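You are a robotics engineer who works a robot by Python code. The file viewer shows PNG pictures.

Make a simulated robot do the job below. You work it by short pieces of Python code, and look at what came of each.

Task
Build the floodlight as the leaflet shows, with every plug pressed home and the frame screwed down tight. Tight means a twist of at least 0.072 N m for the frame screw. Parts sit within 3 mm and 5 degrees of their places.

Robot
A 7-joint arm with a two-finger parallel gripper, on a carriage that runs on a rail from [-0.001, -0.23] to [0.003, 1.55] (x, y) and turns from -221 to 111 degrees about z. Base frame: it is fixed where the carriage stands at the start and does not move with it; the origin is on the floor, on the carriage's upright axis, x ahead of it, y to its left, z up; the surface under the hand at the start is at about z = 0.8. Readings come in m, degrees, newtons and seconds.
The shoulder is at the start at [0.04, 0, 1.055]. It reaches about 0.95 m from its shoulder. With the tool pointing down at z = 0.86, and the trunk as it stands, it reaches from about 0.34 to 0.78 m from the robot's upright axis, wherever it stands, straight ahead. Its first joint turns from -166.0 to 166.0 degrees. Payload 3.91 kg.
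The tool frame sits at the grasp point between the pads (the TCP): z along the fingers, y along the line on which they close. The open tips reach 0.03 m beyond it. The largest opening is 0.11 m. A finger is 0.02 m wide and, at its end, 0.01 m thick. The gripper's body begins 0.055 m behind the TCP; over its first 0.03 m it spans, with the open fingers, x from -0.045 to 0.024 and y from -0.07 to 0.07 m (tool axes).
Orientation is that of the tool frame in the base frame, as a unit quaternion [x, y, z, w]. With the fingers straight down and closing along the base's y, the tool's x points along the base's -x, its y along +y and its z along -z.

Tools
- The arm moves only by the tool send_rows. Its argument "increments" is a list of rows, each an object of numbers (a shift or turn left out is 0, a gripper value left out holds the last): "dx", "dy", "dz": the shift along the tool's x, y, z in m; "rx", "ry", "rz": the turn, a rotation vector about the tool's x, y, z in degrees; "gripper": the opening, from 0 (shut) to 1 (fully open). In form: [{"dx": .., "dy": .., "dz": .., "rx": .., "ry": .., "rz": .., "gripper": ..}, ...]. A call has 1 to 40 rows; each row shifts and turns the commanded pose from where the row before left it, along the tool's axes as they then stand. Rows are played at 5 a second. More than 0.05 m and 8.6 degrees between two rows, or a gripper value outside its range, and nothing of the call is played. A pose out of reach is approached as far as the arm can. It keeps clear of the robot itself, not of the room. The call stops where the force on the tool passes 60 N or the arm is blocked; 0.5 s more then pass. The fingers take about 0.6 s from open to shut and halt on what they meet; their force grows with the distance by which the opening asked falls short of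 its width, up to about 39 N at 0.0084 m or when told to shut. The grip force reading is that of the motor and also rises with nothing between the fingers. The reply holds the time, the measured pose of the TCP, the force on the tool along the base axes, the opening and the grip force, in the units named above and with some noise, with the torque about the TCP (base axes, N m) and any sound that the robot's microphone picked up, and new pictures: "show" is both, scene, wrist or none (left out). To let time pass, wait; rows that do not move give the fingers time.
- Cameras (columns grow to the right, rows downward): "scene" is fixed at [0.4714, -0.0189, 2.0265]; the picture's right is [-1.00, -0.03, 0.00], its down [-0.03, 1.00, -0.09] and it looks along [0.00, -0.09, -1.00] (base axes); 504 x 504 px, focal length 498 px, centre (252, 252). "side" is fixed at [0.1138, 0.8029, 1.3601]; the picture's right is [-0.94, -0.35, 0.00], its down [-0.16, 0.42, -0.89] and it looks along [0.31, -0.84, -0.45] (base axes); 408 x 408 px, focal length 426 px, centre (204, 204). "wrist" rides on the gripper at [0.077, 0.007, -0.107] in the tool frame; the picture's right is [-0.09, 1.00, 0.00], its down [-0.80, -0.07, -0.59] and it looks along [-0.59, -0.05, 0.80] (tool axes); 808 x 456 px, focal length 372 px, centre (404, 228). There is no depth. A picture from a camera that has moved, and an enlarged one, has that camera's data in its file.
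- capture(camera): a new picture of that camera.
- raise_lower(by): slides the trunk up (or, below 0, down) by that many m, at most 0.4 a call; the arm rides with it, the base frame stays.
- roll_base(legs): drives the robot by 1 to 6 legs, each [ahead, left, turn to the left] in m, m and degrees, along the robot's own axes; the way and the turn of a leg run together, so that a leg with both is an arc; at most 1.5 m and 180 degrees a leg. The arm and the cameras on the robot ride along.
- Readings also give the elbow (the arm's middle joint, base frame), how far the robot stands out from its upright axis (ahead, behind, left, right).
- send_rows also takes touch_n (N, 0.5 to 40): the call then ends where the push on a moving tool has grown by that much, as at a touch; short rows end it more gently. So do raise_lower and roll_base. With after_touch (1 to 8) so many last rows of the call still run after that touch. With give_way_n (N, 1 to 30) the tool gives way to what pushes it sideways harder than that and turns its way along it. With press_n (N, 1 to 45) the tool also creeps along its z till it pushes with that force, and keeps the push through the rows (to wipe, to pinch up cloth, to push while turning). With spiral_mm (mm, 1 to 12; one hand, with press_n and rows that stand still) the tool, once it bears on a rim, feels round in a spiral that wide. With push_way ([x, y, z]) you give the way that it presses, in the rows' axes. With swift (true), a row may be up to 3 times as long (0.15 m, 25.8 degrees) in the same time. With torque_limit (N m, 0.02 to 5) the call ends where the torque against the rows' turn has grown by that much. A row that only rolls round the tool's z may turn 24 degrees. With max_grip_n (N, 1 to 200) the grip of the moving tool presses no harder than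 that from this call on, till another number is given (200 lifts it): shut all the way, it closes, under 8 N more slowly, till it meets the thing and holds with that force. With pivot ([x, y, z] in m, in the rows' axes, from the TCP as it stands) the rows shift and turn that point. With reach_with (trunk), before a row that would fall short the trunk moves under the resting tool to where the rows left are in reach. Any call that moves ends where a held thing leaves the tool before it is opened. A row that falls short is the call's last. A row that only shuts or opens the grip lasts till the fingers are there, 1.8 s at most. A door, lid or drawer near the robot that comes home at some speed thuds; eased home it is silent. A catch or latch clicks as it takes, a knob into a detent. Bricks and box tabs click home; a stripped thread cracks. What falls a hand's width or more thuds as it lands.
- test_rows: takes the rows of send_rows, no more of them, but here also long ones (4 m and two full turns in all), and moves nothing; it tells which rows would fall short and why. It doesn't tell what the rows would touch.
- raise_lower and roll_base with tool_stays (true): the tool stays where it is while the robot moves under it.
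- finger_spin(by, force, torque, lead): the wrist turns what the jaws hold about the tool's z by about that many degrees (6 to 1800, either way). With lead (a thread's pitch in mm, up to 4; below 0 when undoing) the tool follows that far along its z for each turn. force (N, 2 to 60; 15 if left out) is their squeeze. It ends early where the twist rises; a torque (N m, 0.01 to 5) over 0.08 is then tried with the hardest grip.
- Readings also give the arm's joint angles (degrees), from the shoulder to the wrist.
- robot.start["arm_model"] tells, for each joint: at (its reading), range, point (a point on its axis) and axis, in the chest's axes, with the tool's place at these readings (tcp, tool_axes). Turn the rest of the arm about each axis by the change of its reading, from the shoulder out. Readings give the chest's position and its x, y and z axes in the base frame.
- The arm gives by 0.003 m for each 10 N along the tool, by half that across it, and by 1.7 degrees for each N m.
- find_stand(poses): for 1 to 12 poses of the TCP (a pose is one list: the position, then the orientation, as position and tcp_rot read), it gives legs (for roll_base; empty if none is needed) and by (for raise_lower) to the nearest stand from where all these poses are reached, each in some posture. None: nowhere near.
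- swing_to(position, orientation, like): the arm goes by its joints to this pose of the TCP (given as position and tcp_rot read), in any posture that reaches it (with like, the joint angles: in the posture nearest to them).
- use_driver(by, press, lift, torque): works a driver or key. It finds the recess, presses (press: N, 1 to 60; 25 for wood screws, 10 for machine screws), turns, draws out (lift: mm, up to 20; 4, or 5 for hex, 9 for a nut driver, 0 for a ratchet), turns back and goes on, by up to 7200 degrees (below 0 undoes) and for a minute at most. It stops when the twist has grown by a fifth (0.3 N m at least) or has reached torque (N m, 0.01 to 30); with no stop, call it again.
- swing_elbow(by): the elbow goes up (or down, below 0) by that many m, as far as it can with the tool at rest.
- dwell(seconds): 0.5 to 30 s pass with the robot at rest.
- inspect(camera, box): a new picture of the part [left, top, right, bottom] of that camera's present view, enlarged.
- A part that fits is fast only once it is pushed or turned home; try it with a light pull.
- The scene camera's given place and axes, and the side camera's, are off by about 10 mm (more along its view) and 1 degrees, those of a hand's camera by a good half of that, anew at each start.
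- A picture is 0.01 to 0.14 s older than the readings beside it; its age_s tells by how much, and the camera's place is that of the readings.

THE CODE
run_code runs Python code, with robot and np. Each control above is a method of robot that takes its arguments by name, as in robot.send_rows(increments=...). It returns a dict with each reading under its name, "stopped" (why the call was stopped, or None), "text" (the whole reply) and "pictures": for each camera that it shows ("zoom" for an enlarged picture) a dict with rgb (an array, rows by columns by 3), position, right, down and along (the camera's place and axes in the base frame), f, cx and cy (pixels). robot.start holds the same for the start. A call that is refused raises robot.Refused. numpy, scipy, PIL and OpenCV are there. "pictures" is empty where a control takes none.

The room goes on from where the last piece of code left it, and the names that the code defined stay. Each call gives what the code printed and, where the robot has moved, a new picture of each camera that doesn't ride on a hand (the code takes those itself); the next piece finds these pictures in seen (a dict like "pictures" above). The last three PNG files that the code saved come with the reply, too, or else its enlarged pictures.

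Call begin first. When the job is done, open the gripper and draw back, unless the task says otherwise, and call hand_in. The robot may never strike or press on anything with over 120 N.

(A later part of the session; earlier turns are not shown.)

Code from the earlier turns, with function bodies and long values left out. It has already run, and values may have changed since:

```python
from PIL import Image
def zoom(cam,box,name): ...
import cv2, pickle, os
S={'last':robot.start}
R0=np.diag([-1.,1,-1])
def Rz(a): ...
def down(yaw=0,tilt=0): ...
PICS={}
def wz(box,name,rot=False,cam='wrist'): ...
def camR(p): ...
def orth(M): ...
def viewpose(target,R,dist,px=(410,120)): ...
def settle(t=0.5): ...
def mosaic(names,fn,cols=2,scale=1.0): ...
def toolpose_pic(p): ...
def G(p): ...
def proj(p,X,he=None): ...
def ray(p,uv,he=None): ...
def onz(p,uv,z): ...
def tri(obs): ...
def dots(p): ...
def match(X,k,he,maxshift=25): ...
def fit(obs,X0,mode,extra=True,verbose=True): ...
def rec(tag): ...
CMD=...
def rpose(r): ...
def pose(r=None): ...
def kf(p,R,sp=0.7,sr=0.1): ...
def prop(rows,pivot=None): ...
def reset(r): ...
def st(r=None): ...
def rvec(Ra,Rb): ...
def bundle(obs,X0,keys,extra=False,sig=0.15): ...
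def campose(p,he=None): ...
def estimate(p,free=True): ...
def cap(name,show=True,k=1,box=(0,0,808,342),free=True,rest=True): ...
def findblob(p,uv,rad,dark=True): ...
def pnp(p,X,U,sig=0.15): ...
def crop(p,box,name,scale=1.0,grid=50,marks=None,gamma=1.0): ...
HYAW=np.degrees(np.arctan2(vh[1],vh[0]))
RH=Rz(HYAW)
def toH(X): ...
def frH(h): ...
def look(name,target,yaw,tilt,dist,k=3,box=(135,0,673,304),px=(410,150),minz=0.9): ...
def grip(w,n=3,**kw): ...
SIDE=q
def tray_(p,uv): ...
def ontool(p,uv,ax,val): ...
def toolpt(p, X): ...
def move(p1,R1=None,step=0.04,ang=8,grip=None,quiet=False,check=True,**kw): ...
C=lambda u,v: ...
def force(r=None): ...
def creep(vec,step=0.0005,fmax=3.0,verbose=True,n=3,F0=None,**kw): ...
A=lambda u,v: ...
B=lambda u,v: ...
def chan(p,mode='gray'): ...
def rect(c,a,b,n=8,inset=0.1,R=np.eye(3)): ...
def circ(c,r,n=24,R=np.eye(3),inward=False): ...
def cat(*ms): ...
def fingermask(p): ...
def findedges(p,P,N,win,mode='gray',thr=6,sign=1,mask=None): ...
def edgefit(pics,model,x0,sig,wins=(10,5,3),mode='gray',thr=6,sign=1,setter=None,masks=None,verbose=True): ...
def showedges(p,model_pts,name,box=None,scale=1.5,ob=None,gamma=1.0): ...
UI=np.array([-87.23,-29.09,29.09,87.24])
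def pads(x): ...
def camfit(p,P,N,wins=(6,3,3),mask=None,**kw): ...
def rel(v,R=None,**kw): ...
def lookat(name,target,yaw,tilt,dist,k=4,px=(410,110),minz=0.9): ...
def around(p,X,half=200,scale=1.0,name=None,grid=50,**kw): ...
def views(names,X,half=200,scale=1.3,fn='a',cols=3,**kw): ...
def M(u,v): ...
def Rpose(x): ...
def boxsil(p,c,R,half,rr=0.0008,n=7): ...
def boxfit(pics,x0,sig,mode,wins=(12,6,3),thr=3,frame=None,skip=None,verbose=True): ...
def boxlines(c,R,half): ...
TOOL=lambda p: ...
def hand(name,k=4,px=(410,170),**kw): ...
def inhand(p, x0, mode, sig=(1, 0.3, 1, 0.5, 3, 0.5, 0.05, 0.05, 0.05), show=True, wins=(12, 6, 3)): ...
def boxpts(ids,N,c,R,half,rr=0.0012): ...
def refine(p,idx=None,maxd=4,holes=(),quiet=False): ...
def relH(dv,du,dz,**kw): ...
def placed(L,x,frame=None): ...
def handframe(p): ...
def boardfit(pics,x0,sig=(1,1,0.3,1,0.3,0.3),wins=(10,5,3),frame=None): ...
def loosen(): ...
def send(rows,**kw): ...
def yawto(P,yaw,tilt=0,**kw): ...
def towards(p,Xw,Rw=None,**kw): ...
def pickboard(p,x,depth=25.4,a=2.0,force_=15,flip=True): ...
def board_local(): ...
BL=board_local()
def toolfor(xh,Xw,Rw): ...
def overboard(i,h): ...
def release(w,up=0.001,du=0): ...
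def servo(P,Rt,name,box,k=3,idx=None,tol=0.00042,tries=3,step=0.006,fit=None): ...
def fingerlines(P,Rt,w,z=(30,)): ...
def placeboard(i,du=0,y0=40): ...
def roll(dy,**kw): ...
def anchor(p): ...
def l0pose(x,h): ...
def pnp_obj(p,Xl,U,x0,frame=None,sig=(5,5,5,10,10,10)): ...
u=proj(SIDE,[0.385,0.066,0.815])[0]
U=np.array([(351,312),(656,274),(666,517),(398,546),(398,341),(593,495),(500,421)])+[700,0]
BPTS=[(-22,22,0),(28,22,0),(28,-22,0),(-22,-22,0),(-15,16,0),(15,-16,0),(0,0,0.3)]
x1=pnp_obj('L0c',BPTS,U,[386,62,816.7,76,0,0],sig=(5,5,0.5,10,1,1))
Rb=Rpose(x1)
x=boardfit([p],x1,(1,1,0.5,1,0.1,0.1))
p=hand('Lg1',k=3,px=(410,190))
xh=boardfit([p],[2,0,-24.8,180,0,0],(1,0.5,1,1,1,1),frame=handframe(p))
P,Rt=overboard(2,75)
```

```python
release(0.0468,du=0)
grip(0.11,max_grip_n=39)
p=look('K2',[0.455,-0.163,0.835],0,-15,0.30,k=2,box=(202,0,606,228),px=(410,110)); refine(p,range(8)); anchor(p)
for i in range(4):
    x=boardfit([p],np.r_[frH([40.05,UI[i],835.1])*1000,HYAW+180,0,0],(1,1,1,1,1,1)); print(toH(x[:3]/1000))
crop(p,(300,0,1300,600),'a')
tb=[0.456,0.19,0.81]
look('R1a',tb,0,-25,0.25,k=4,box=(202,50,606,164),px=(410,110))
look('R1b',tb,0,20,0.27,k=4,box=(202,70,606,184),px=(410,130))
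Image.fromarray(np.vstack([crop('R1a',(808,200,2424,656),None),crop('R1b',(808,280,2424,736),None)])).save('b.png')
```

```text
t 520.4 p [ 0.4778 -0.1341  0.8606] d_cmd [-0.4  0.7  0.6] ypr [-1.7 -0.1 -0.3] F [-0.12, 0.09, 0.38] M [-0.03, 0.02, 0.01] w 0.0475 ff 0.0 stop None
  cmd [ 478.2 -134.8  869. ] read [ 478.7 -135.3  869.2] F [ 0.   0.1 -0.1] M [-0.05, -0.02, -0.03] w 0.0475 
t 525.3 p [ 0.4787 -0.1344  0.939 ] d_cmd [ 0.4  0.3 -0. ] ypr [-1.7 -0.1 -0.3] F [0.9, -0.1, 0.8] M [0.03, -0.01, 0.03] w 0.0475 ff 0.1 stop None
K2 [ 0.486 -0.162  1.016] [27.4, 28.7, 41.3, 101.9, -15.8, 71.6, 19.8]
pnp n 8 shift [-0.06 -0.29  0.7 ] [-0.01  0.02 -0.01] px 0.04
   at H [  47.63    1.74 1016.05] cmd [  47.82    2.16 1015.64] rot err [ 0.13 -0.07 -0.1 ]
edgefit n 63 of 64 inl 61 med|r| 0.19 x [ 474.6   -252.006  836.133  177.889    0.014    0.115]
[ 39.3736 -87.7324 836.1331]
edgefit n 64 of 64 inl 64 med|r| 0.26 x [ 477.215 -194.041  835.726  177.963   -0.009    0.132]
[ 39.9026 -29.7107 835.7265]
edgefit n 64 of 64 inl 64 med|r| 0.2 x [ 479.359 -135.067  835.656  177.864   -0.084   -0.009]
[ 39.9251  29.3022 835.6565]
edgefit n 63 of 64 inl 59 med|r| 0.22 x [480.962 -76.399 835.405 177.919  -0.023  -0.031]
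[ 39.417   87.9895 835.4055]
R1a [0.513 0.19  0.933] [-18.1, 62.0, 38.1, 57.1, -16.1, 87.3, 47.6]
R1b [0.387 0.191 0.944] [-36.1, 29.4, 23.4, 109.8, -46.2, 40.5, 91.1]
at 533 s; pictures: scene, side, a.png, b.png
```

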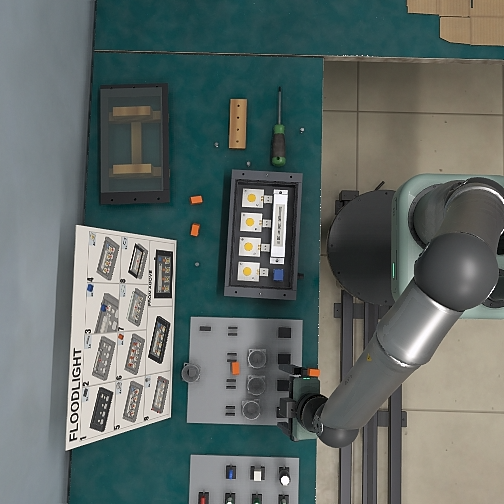

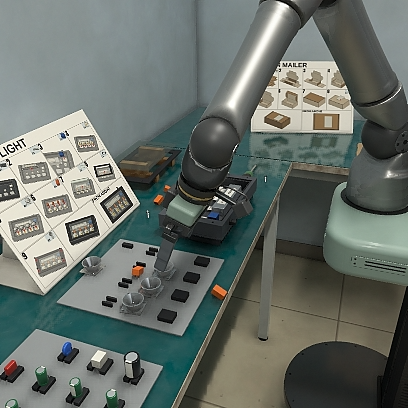

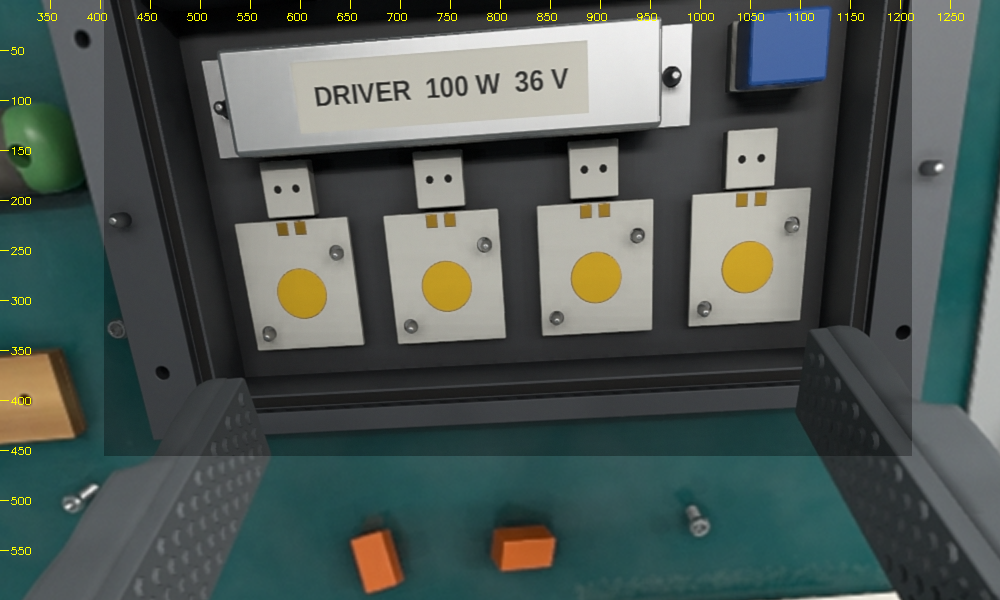

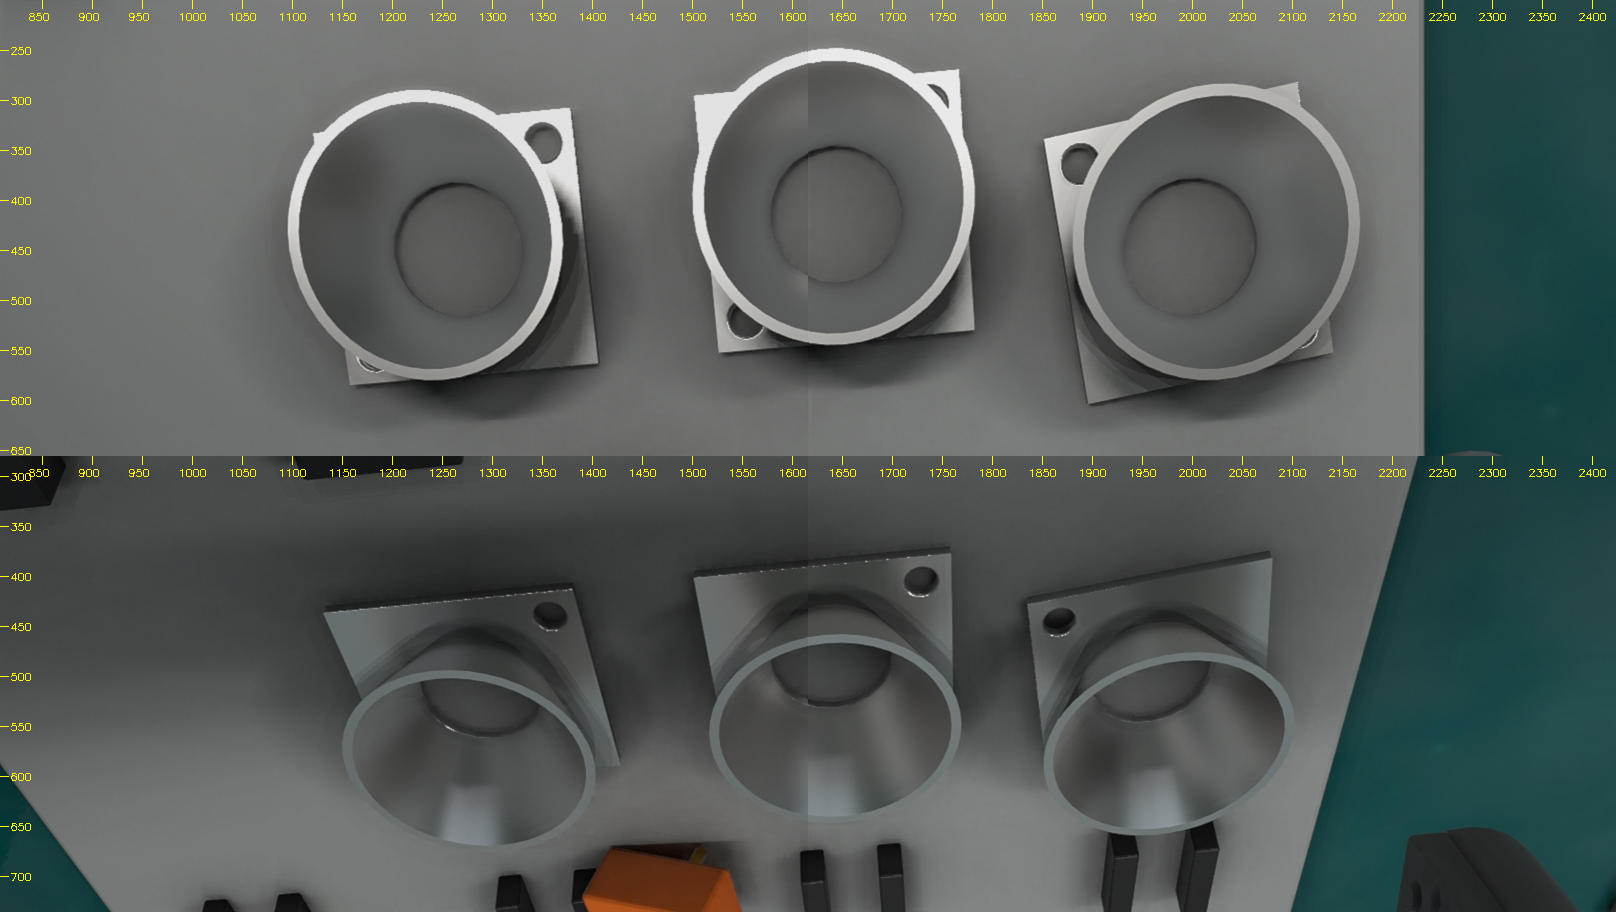

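```python
A=lambda u,v:('R1a',(u+808,v+200)); B=lambda u,v:('R1b',(u+808,v-456+280))
Fs={'R1 c0':[A(313,132),B(323,612)],'R1 c1':[A(571,107),B(574,590)],'R1 c2':[A(598,363),B(620,766)],'R1 h':[A(543,143),B(550,617)],
'R2 c0':[A(693,95),B(694,577)],'R2 c1':[A(959,69),B(952,554)],'R3 c0':[A(1043,139),B(1027,604)],'R3 c1':[A(1298,82),B(1273,558)],'R3 h':[A(1080,164),B(1059,622)]}
for k,o in Fs.items():
    X,res=tri(o); print(k,np.round(X*1000,1),res)
for uv in((718,353),(975,330),(693,95),(959,69),(746,319),(1088,404),(1333,352),(1043,139),(1298,82),(350,385)): print(uv,np.round(onz(*A(*uv),0.805)*1000,1))
print(np.linalg.norm(onz(*A(525,144),0.805)-onz(*A(562,142),0.805)))
def rim(x): return cat(circ(x[:3]/1000,x[3]/1000,32),circ(x[:3]/1000,x[4]/1000,32,inward=True))
for c in ([452.1,127.5],[452.5,190],[463,246.6]):
    x=edgefit(['R1a'],rim,np.r_[c,821,21.4,19.8],[1,1,0.01,1,1],wins=(7,4,3),thr=3)
    x=edgefit(['R1a','R1b'],rim,x,[1,1,1,1,1],wins=(4,3),thr=2)
```

```text
R1 c0 [431.5 106.7 806.8] [0.05 0.05]
R1 c1 [431.9 149.1 807.1] [0.14 0.14]
R1 c2 [472.  148.7 806.9] [0.2 0.2]
R1 h [436.8 143.9 807. ] [0.15 0.15]
R2 c0 [431.9 168.9 806.8] [0.03 0.03]
R2 c1 [432.2 211.2 807.1] [0.15 0.15]
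R3 c0 [443.8 223.7 806.8] [0.22 0.22]
R3 c1 [439.2 263.7 807. ] [0.25 0.25]
R3 h [448.2 229.3 806.9] [0.26 0.26]
(718, 353) [472.1 168.8 805. ]
(975, 330) [472.2 211.4 805. ]
(693, 95) [431.5 168.8 805. ]
(959, 69) [431.8 211.5 805. ]
(746, 319) [467.1 173.9 805. ]
(1088, 404) [485.8 229.2 805. ]
(1333, 352) [480.9 269.2 805. ]
(1043, 139) [443.6 224.2 805. ]
(1298, 82) [438.9 264.5 805. ]
(350, 385) [471.7 106.1 805. ]
0.006083907224531794
edgefit n 62 of 64 inl 62 med|r| 0.14 x [451.392 126.743 821.     21.511  19.766]
edgefit n 69 of 128 inl 65 med|r| 0.16 x [451.333 126.61  820.546  21.553  19.802]
edgefit n 61 of 64 inl 59 med|r| 0.14 x [451.681 190.154 821.     21.503  19.765]
edgefit n 70 of 128 inl 66 med|r| 0.15 x [451.646 190.142 820.726  21.526  19.786]
edgefit n 61 of 64 inl 60 med|r| 0.14 x [462.153 247.348 821.     21.467  19.776]
edgefit n 71 of 128 inl 65 med|r| 0.14 x [462.101 247.492 820.37   21.521  19.829]
at 533 s; pictures: none, as the robot has not moved
```

```python
RHT=0.016
def refl_local():
    P,N=rect([0,0,0],0.0201,0.0212,8)
    return cat(circ([0,0,RHT],0.0214,28),circ([0,0,RHT],0.0197,28,inward=True),(P,N),circ([-0.015,0.0161,0],0.003,12,inward=True),circ([0.015,-0.0161,0],0.003,12,inward=True))
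RL=refl_local()
def reflfit(pics,x0,sig=(1,1,0.3,1,0.1,0.1),wins=(5,4,3),frame=None):
    p=G(pics[0]); P,N=placed(RL,x0,frame); U=proj(p,P); ring=cv2.convexHull(U[:28].astype(np.float32))
    base=proj(p,placed(circ([0,0,0],0.0125,16),x0,frame)[0]); hull=cv2.convexHull(np.vstack([U[:28],base]).astype(np.float32))
    vis=np.array([i<56 or cv2.pointPolygonTest(hull,(float(u[0]),float(u[1])),True)<-5 for i,u in enumerate(U)])
    L=(RL[0][vis],RL[1][vis]); S['RLv']=L
    return edgefit(pics,lambda x:placed(L,x,frame),x0,sig,wins,thr=2,sign=0)
def overrefl(x0,flip=False):
    x0=np.array(x0,float); Rt=Rpose(x0)@R0; P=x0[:3]/1000+[0,0,0.034]
    yawto(P+[0,0,0.075],x0[3],grip=0.051/0.11,quiet=True)
    move(P+[0,0,0.022],Rt,step=0.015,quiet=True); st(grip(0.051,n=2))
    p=hand('Rg0',k=3,px=(410,150)); x=reflfit([p],x0,wins=(9,5,3))
    showedges(p,placed(S['RLv'],x)[0],'a',scale=1.8,gamma=0.8); return x
S['yaw']=0
x=overrefl([451.6,127.5,805.5,-0.5,0,0])
```

```text
t 536.3 p [0.4526 0.1275 0.8618] d_cmd [1.  0.  0.3] ypr [-0.7  0.   0. ] F [0.08, 0.09, -0.18] M [-0.01, -0.04, -0.01] w 0.051 ff 0.1 stop None
edgefit n 47 of 83 inl 35 med|r| 0.34 x [452.522 128.058 805.626  -0.212  -0.002  -0.004]
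at 537 s; pictures: scene, side, a.png
```

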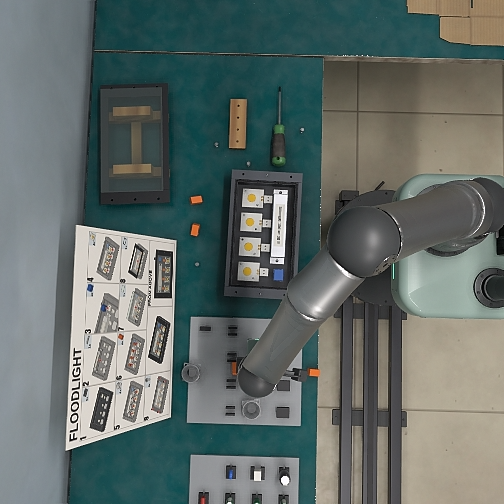

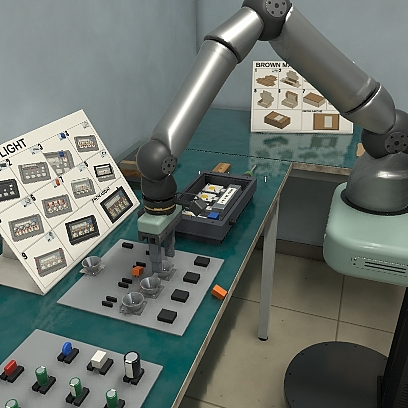

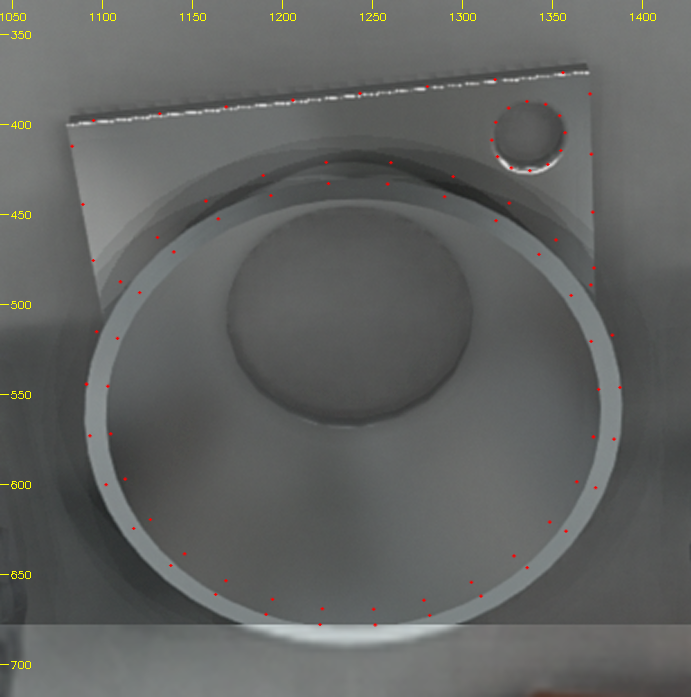

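```python
Lp=(S['RLv'][0][56:],S['RLv'][1][56:])
def mod(x):
    r=cat(circ([0,0,x[6]/1000],x[7]/1000,28),circ([0,0,x[6]/1000],x[8]/1000,28,inward=True))
    return placed(cat(r,Lp),x)
xx=edgefit(['Rg0'],mod,np.r_[x,18.2,21.4,19.7],[1,1,1,1,.1,.1,1,.3,.3],wins=(5,4,3),thr=2,sign=0)
showedges('Rg0',mod(xx)[0],'a',scale=1.8,gamma=0.8);
```

```text
edgefit n 80 of 83 inl 76 med|r| 0.12 x [452.346 128.044 806.102  -0.171   0.002  -0.011  18.556  21.188  19.525]
at 537 s; pictures: a.png
```

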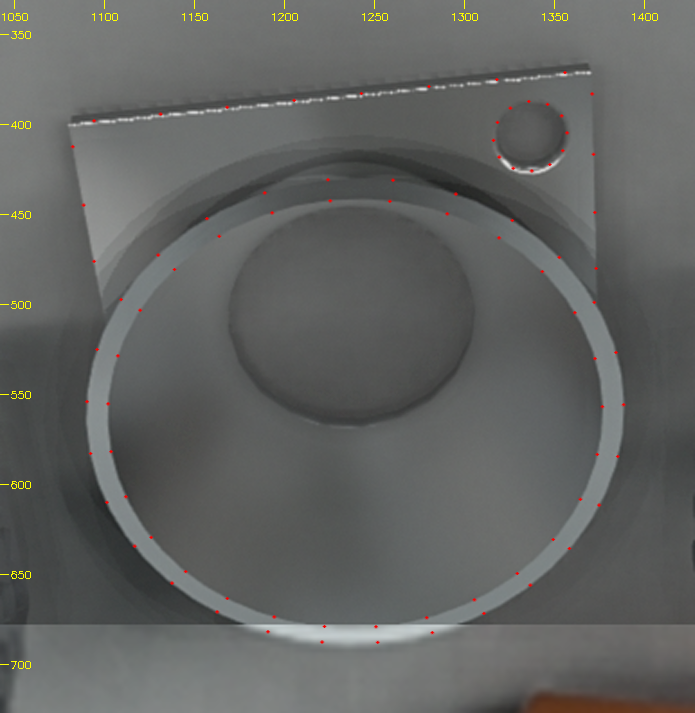

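```python
RHT=0.01855
def refl_local():
    P,N=rect([0,0,0],0.0201,0.0212,8)
    return cat(circ([0,0,RHT],0.0212,28),circ([0,0,RHT],0.01953,28,inward=True),(P,N),circ([-0.015,0.0161,0],0.003,12,inward=True),circ([0.015,-0.0161,0],0.003,12,inward=True))
RL=refl_local()
def pickrefl(x,gap=3.5,F=10):
    Rb=Rpose(x); Rt=Rb@R0; P=x[:3]/1000+Rb@[0,0,0.030+gap/1000]
    towards('Rg0',P+Rb@[0,0,0.016],Rt,step=0.006,quiet=True)
    hit,_=creep(Rb@[0,0,-0.016],0.004,2.5)
    if hit: raise Exception('touched')
    st(grip(0.0,n=8,max_grip_n=F))
    rel([0,0,0.012],step=0.004); rel([0,0,0.03],step=0.01)
    p=hand('Rg1',k=3,px=(410,205))
    xh=reflfit([p],[0,0,-30-gap,0,0,0],(1,0.5,1,2,2,1),wins=(9,5,3),frame=handframe(p))
    showedges(p,placed(S['RLv'],xh,handframe(p))[0],'a',scale=1.8,gamma=0.8); return xh
xh=pickrefl(xx[:6])
```

```text
cmd [452.2 128.  839.6] read [451.9 128.4 838.7] F [-0.3  0.2 -0.3] M [0.03, 0.02, 0.02] w 0.051 
t 544.5 p [0.4519 0.1284 0.8387] d_cmd [-0.3  0.4 -0.9] ypr [-0.1  0.1 -0. ] F [0.09, 0.01, 0.22] M [0.0, 0.0, -0.04] w 0.0411 ff 8.4 stop None
t 545.8 p [0.4527 0.1277 0.8514] d_cmd [ 0.4 -0.3 -0.1] ypr [-0.1  0.1 -0. ] F [-0.1, -0.5, 0.5] M [-0.02, 0.0, 0.02] w 0.0411 ff 8.5 stop None
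t 547.0 p [0.4516 0.1276 0.8812] d_cmd [-0.6 -0.3 -0.3] ypr [-0.1  0.   0. ] F [-0.4, 0.0, -0.9] M [-0.01, 0.02, 0.0] w 0.0411 ff 8.4 stop None
edgefit n 60 of 84 inl 51 med|r| 0.32 x [  1.13   -0.039 -33.756  -0.368  -0.401   0.045]
at 547 s; pictures: scene, side, a.png
```

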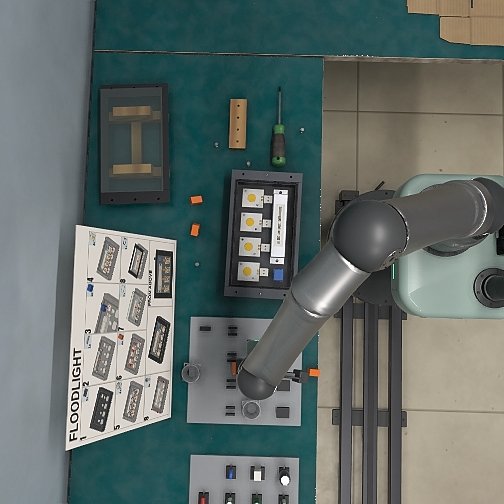

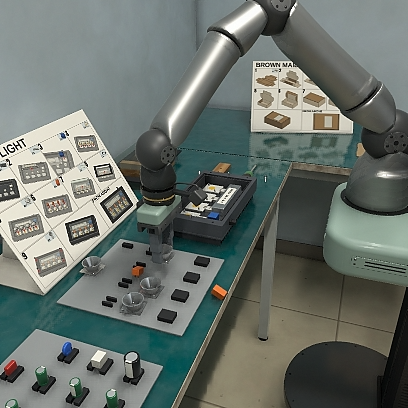

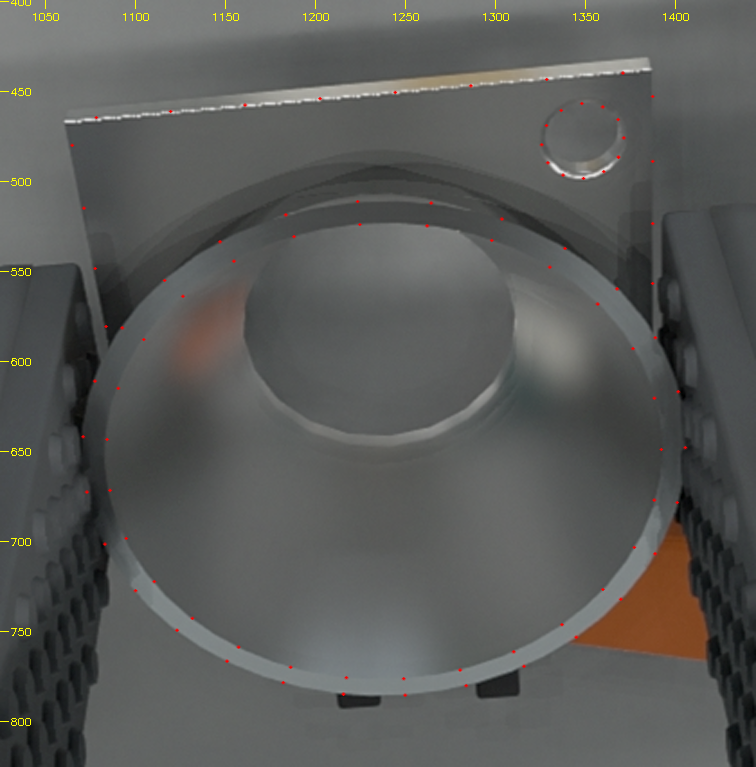

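```python
def overR(i,h,du=0): return toolfor(xh,frH([40.05,UI[i]+du,836.8+h]),Rz(HYAW))
def placerefl(i,du=0):
    global xh
    rel([0,0,0.95-CMD['p'][2]],step=0.02,quiet=True)
    P,Rt=overR(i,80); yawto(P,HYAW,step=0.025,ang=6,quiet=True)
    P,Rt=overR(i,32,du); move(P,Rt,step=0.015,quiet=True)
    p=cap('Rp0',k=3,box=(275,0,544,304),show=False); refine(p,range(8)); S['off']=p['est'][0]-CMD['p']
    x2=reflfit([p],xh,(1,0.5,1,2,2,1),wins=(7,4,3),frame=handframe(p))
    if np.abs(x2-xh).max()>1.3: showedges(p,placed(S['RLv'],x2,handframe(p))[0],'a',scale=1.8,gamma=0.8); raise Exception('moved in hand?')
    xh=(xh+x2)/2; xh[4:]=0
    P,Rt=overR(i,9,du); p=servo(P,Rt,'Rp1',(275,50,544,202),idx=range(8),tol=0.0006)
    hit,out=creep([0,0,-0.012],0.001,1.6); top=toH(CMD['p']+S['off'])[2]+xh[2]; print('plate top at',top)
    p=hand('Rp2',k=3,px=(410,200),free=False)
    mosaic([crop(n,(850,180,1650,850),None,gamma=0.8) for n in('Rp1','Rp2')],'a.png')
    return top
placerefl(0,0.4)
```

```text
pnp n 6 shift [-0.49 -0.21  0.12] [ 0.05  0.02 -0.05] px 0.09
   at H [ 39.25 -87.07 902.8 ] cmd [ 39.39 -86.8  902.63] rot err [-0.09  0.01 -0.24]
edgefit n 44 of 84 inl 32 med|r| 0.62 x [  0.158   0.095 -32.378  -0.522  -0.456   1.435]
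Traceback (most recent call last):
  File "code80", line 17, in <module>
    placerefl(0,0.4)
    ~~~~~~~~~^^^^^^^
  File "code80", line 10, in placerefl
    if np.abs(x2-xh).max()>1.3: showedges(p,placed(S['RLv'],x2,handframe(p))[0],'a',scale=1.8,gamma=0.8); raise Exception('moved in hand?')
                                                                                                          ^^^^^^^^^^^^^^^^^^^^^^^^^^^^^^^^^
Exception: moved in hand?
at 554 s; pictures: scene, side, a.png
```

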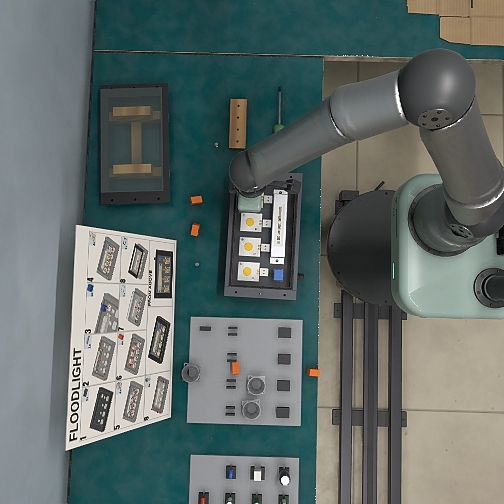

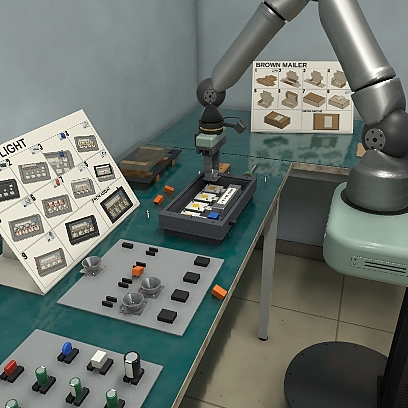

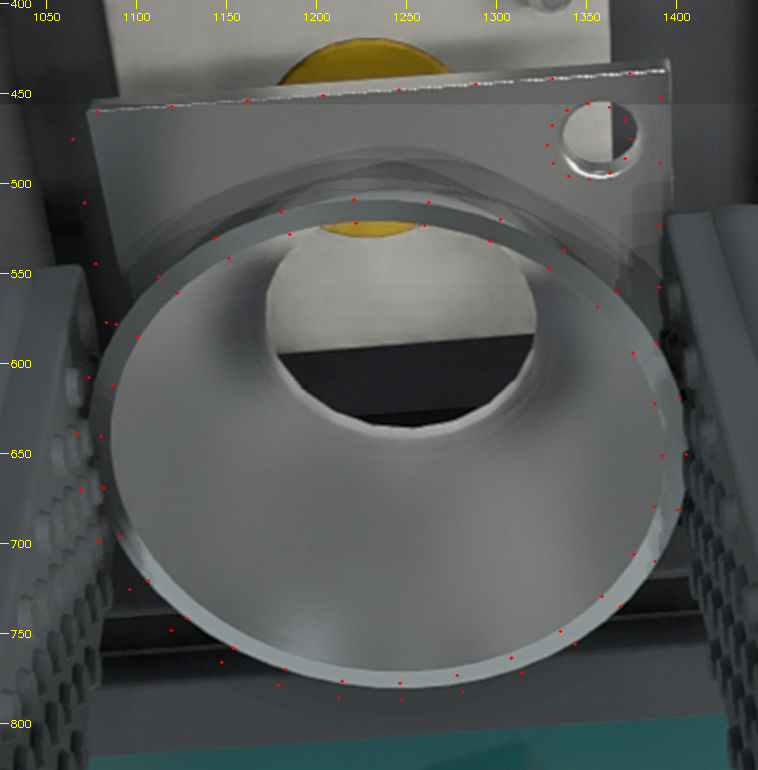

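```python
st()
p=PICS['Rp0']; x0,y0=1024,398
U=proj(p,placed(S['RLv'],[0.158,0.095,-32.378,-0.522,-0.456,1.435],handframe(p))[0]); x0=int(U[:,0].min()-40); y0=int(U[:,1].min()-40)
c=lambda u,v:(u/1.8+x0,v/1.8+y0)
x1=pnp_obj(p,[(-20.1,-21.2,0),(-20.1,21.2,0),(-15,16.1,0),(0,0,18.55)],[c(86,112),c(670,70),c(600,139),c(389,443)],[1.1,1.4,-34.5,0,0,4],handframe(p),sig=(2,2,2,3,3,5))
x2=reflfit([p],x1,(1,1,1,2,2,3),wins=(7,4,3),frame=handframe(p))
showedges(p,placed(S['RLv'],x2,handframe(p))[0],'a',scale=1.8,gamma=0.8);
```

```text
t 553.9 p [ 0.4757 -0.2511  0.9035] d_cmd [ 1.  -0.   0.9] ypr [-2.1  0.5 -0.2] F [-0.51, 0.34, 0.17] M [-0.01, 0.0, 0.02] w 0.041 ff 8.6 stop None
pnp_obj [  0.98   1.01 -31.87  -0.57 -10.29   1.72] px 1.65
edgefit n 42 of 82 inl 24 med|r| 0.63 x [  0.99    1.196 -31.973  -0.152  -9.239   3.701]
at 554 s; pictures: a.png
```

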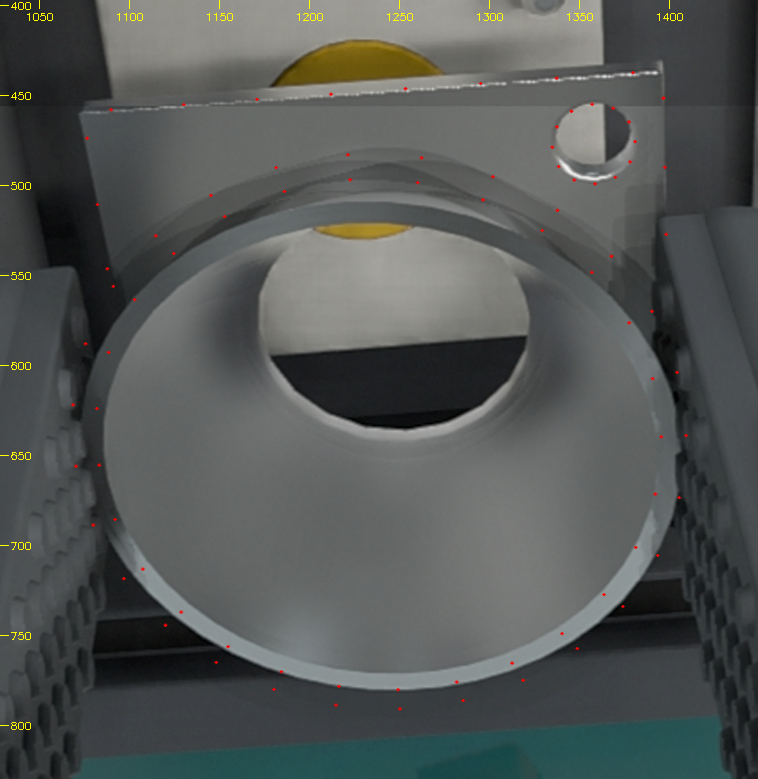

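```python
import io,contextlib,re
def reflmulti(p,xh,rolls=(0,2,4,-2,-4),dzs=(0,-1)):
    best=None
    for ro in rolls:
        for dz in dzs:
            x0=np.array([xh[0],18.55*np.sin(np.radians(ro)),xh[2]+dz,xh[3],0,ro])
            b=io.StringIO()
            with contextlib.redirect_stdout(b): x=reflfit([p],x0,(1,0.7,1,2,1.5,2),wins=(6,4,3),frame=handframe(p))
            n=int(re.search(r'inl (\d+)',b.getvalue()).group(1))
            if best is None or n>best[0]: best=(n,x,S['RLv'],b.getvalue())
    S['RLv']=best[2]; print(best[3],end=''); return best[1]
x2=reflmulti(p,xh)
showedges(p,placed(S['RLv'],x2,handframe(p))[0],'a',scale=1.8,gamma=0.8);
```

```text
edgefit n 66 of 84 inl 56 med|r| 0.3 x [  0.86    1.378 -34.388   0.611   0.192   4.472]
at 554 s; pictures: a.png
```

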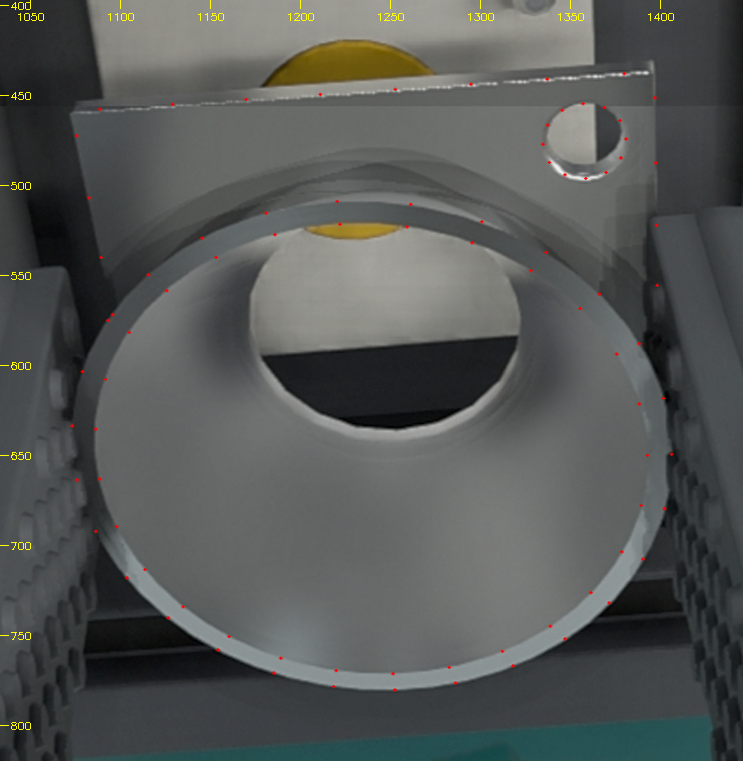

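```python
xh=x2.copy()
def overR(i,h,du=0):
    Rf=Rz(HYAW-xh[3]); return frH([40.05,UI[i]+du,836.8+h])-Rf@xh[:3]/1000, Rf@R0
P,Rt=overR(3,32); move(P,Rt,step=0.03,quiet=True)
P,Rt=overR(3,11); move(P,Rt,step=0.01,quiet=True)
p=cap('Rp0',k=3,box=(275,0,544,304),show=False); refine(p,range(8)); S['off']=p['est'][0]-CMD['p']
x2=reflmulti(p,xh,rolls=(4,6,8,10),dzs=(0,-0.8))
o,Rf=handframe(p); print('plate centre',toH(o+Rf@x2[:3]/1000))
showedges(p,placed(S['RLv'],x2,handframe(p))[0],'a',scale=1.8,gamma=0.8);
```

```text
pnp n 6 shift [ 0.09 -0.25 -0.6 ] [ 0.02 -0.01  0.03] px 0.07
   at H [ 39.24  85.26 880.93] cmd [ 39.17  85.74 881.93] rot err [ 0.06 -0.06  0.08]
edgefit n 61 of 84 inl 51 med|r| 0.25 x [  0.844   1.378 -34.373   0.356   0.232   4.503]
plate centre [ 40.1341  86.6684 846.559 ]
at 557 s; pictures: scene, side, a.png
```

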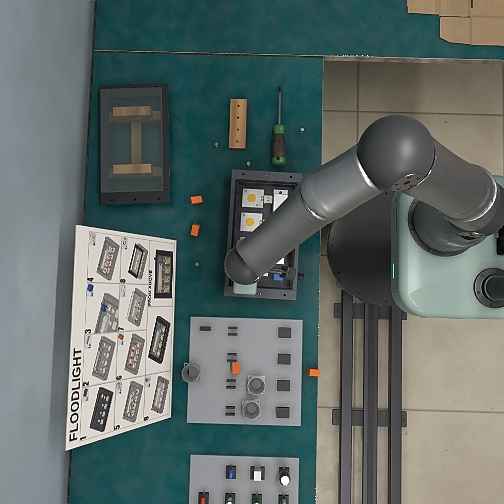

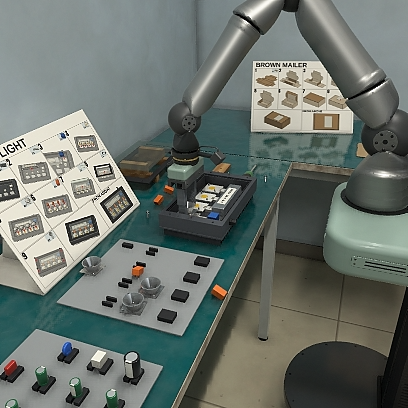

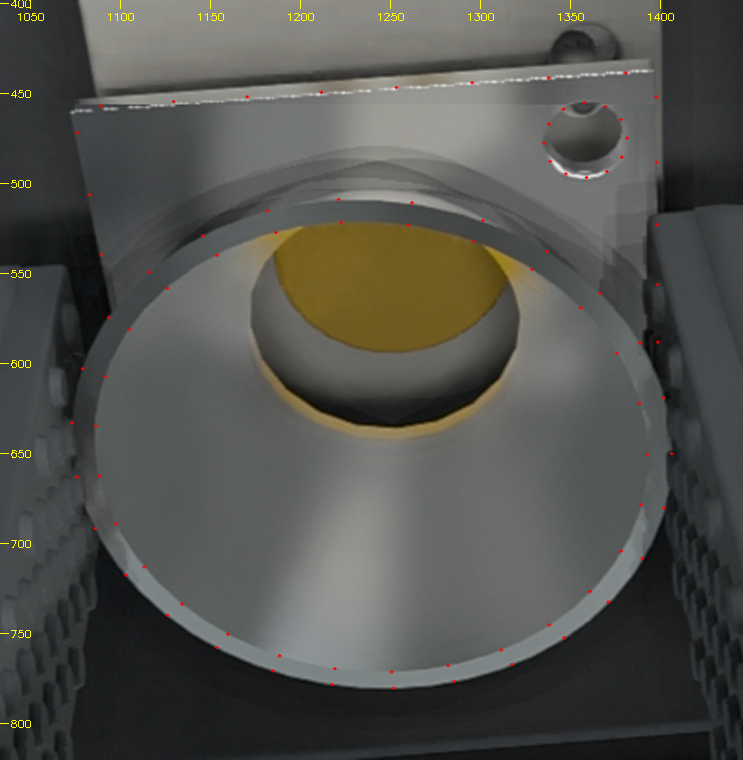

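```python
xh=x2.copy()
relH(0,0.6,-1.5)
hit,out=creep([0,0,-0.010],0.001,1.5); print('plate top at',toH(CMD['p']+S['off'])[2]+xh[2])
p=hand('Rp2',k=3,px=(410,200),free=False)
crop('Rp2',(950,300,1550,850),'a',1.5,gamma=0.8);
```

```text
cmd [480.7 -78.1 872.4] read [480.4 -78.4 872.2] F [-0.2 -0.3  0.8] M [-0.04, 0.03, 0.02] w 0.041 
  cmd [480.7 -78.1 871.4] read [480.4 -78.4 872.1] F [-0.2 -0.3  2.5] M [-0.05, 0.01, 0.01] w 0.041 
plate top at 836.0375300939487
at 567 s; pictures: scene, side, a.png
```

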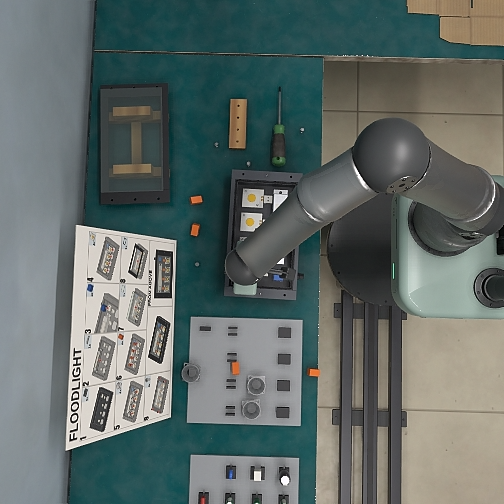

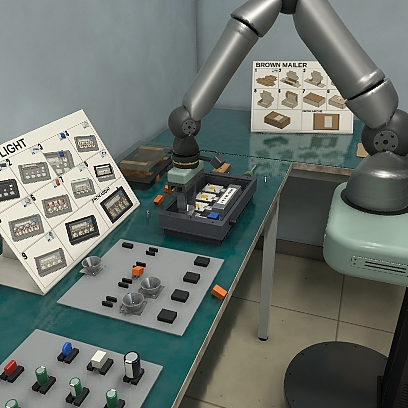

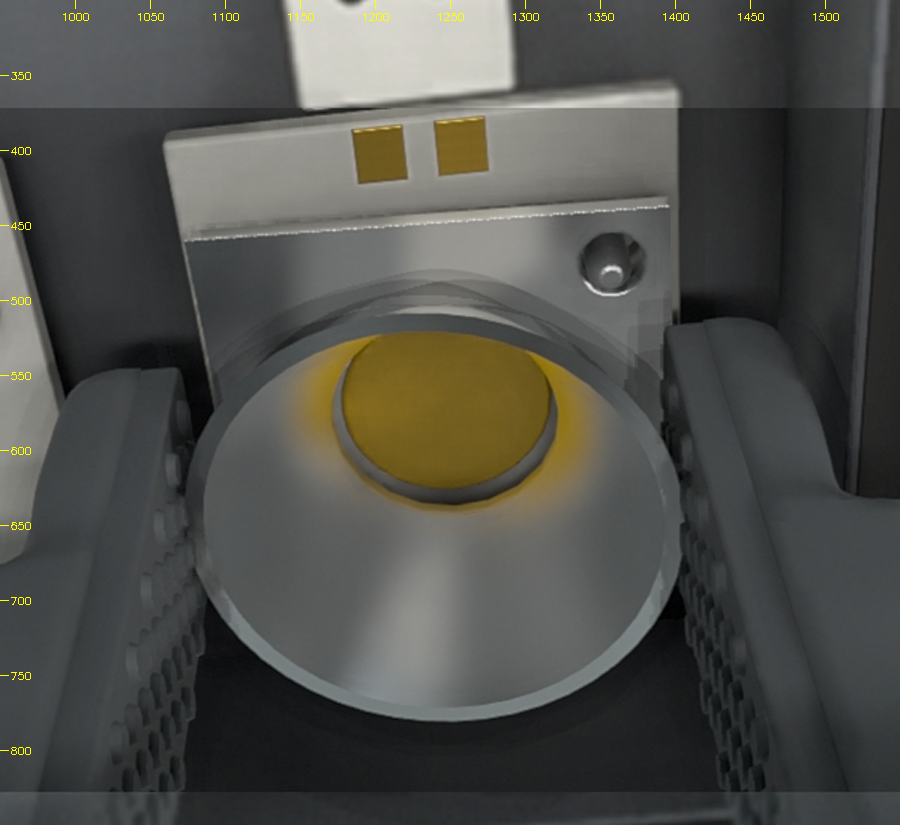

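```python
def release(w,up=0.001,du=0,first=0.009):
    t=CMD['R'].T@(RH@np.array([0,du/1000,up]))
    r=send([dict(dx=float(t[0]),dy=float(t[1]),dz=float(t[2]),gripper=w/0.11)]+[{'dx':0}]*5); st(r)
    hit,_=creep([0,0,first],0.003,3.0,F0=np.zeros(3),verbose=True)
    if hit: raise Exception('caught on something')
    rel([0,0,0.025],step=0.008,quiet=True); CMD['vp']=max(CMD['vp'],0.4**2)
    rel([0,0,0.03],step=0.02,quiet=True); st()
def checkrefl(i):
    p=hand('t',k=3,px=(410,85)); refine(p,range(8))
    x=reflfit([p],np.r_[frH([40.05,UI[i],836.8])*1000,HYAW,0,0],(1,1,1,2,1,1),wins=(7,4,3)); print('reflector at',toH(x[:3]/1000),x[3]-HYAW,x[4:])
    showedges(p,placed(S['RLv'],x)[0],'b',scale=2,gamma=0.8)
release(0.047,up=0.0005,first=0.018); checkrefl(3)
```

```text
t 568.7 p [ 0.4802 -0.0791  0.872 ] d_cmd [-0.5 -1.   0.1] ypr [-2.6 -0.1  0. ] F [-0.13, -0.35, -0.03] M [0.03, 0.0, -0.02] w 0.0472 ff 0.0 stop None
  cmd [480.7 -78.  889.9] read [480.8 -78.2 890.9] F [-0.1  0.2  0.2] M [0.01, -0.02, -0.01] w 0.0472 
t 576.1 p [ 0.4813 -0.0783  0.9453] d_cmd [ 0.6 -0.2  0.3] ypr [-2.6 -0.1  0. ] F [0.0, 1.0, -0.4] M [-0.03, 0.0, -0.01] w 0.0472 ff 0.0 stop None
pnp n 8 shift [0.16 0.31 0.17] [ 0.03 -0.01  0.06] px 0.1
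   at H [ 38.83  86.55 944.6 ] cmd [ 38.94  86.24 944.68] rot err [ 0.01 -0.07  0.08]
edgefit n 78 of 82 inl 64 med|r| 0.37 x [481.431 -76.893 836.496  -1.649   0.055  -0.065]
reflector at [ 39.9032  87.5133 836.4957] 0.4116154724788048 [ 0.0546 -0.0652]
at 577 s; pictures: scene, side, b.png
```

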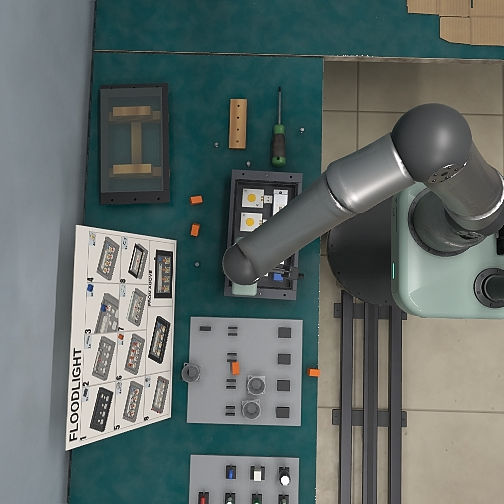

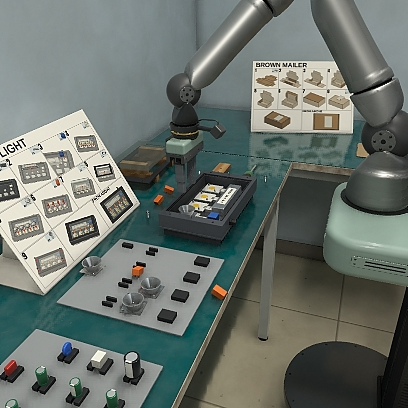

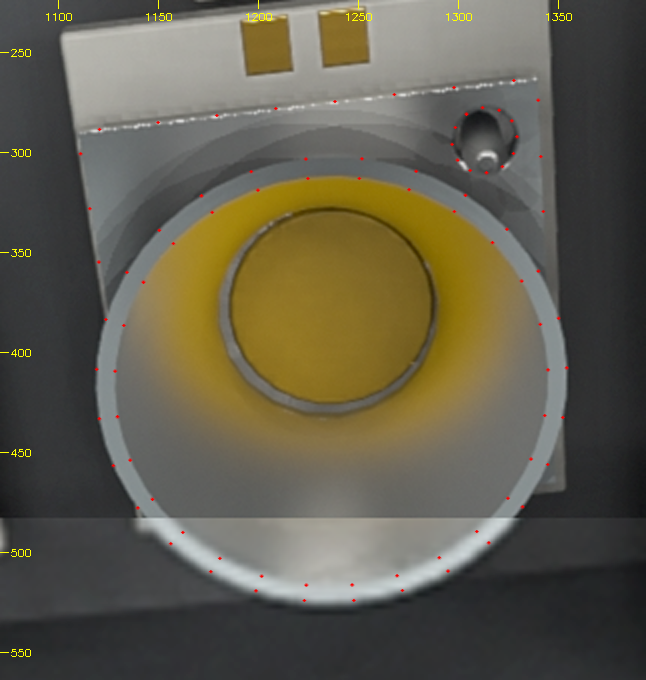

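```python
x=overrefl([452.3,190.3,805.8,-0.4,0,0])
xh=pickrefl(x,gap=-0.9,F=10)
```

```text
t 580.4 p [0.453  0.1905 0.861 ] d_cmd [ 0.7  0.2 -0.8] ypr [-0.5 -0.1 -0.2] F [-0.37, 0.06, 0.06] M [0.01, 0.0, -0.03] w 0.0512 ff 0.2 stop None
edgefit n 77 of 83 inl 73 med|r| 0.17 x [452.763 189.753 806.356  -0.307   0.001  -0.005]
  cmd [452.7 189.6 847.7] read [452.9 190.6 854.1] F [-1.5 -2.1  8. ] M [0.43, -0.01, 0.08] w 0.0509 
Traceback (most recent call last):
  File "code86", line 3, in <module>
    xh=pickrefl(x,gap=-0.9,F=10)
  File "code79", line 11, in pickrefl
    if hit: raise Exception('touched')
            ^^^^^^^^^^^^^^^^^^^^^^^^^^
Exception: touched
at 583 s; pictures: scene, side, a.png
```

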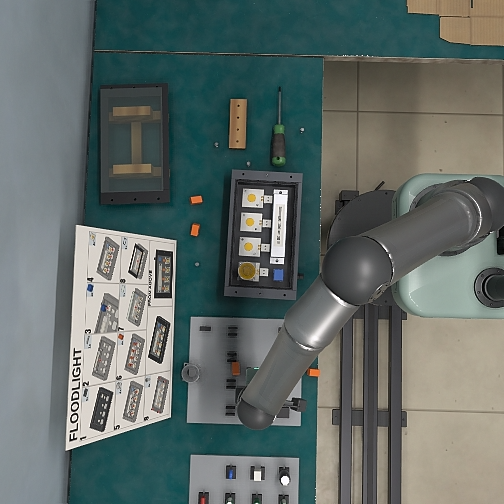

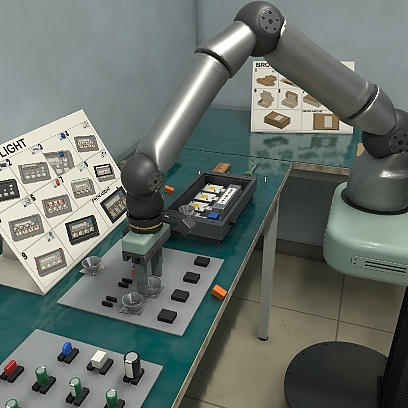

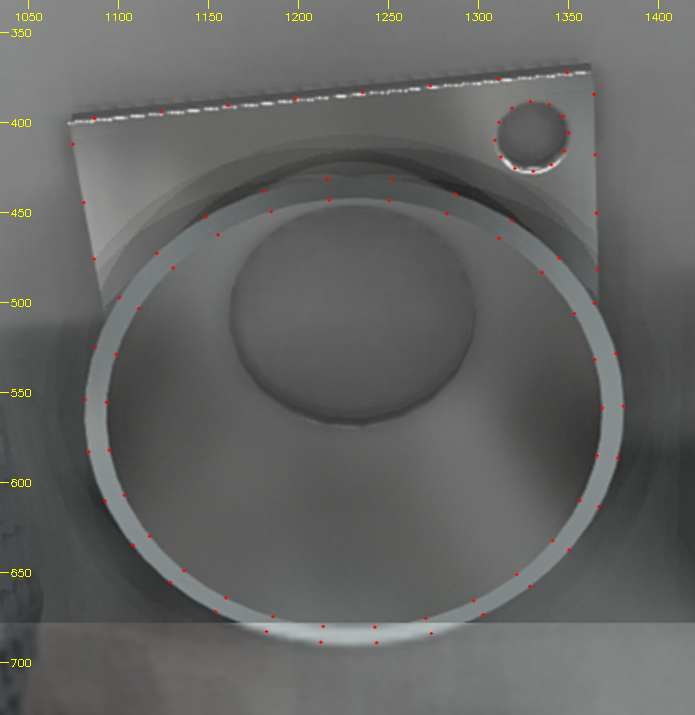

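```python
st()
rel([0,0,0.02],step=0.005); loosen()
rel([0,0.02,0.03],step=0.01)
p=cap('t',k=3,box=(275,40,544,192),show=False); crop(p,(800,100,1700,650),'a',1.3)
u=proj(SIDE,[0.457,0.22,0.815])[0]; zoom('side',[u[0]-34,u[1]-34,u[0]+34,u[1]+34],'b.png');
```

```text
t 583.4 p [0.4529 0.1906 0.8541] d_cmd [0.2 1.  6.4] ypr [-0.3 -0.1  0.8] F [-2.64, -2.24, 14.59] M [0.43, -0.01, 0.08] w 0.0509 ff 0.1 stop None
t 584.9 p [0.4531 0.1898 0.8674] d_cmd [ 0.4  0.2 -0.3] ypr [-0.6 -0.  -0.2] F [0.0, -0.6, -0.4] M [0.02, 0.01, -0.01] w 0.051 ff 0.1 stop None
t 586.1 p [0.4529 0.2097 0.8949] d_cmd [ 0.1  0.  -1.3] ypr [-0.5 -0.  -0.2] F [0.3, -0.8, 0.2] M [-0.03, -0.02, 0.02] w 0.051 ff 0.0 stop None
at 587 s; pictures: scene, side, a.png, b.png
```

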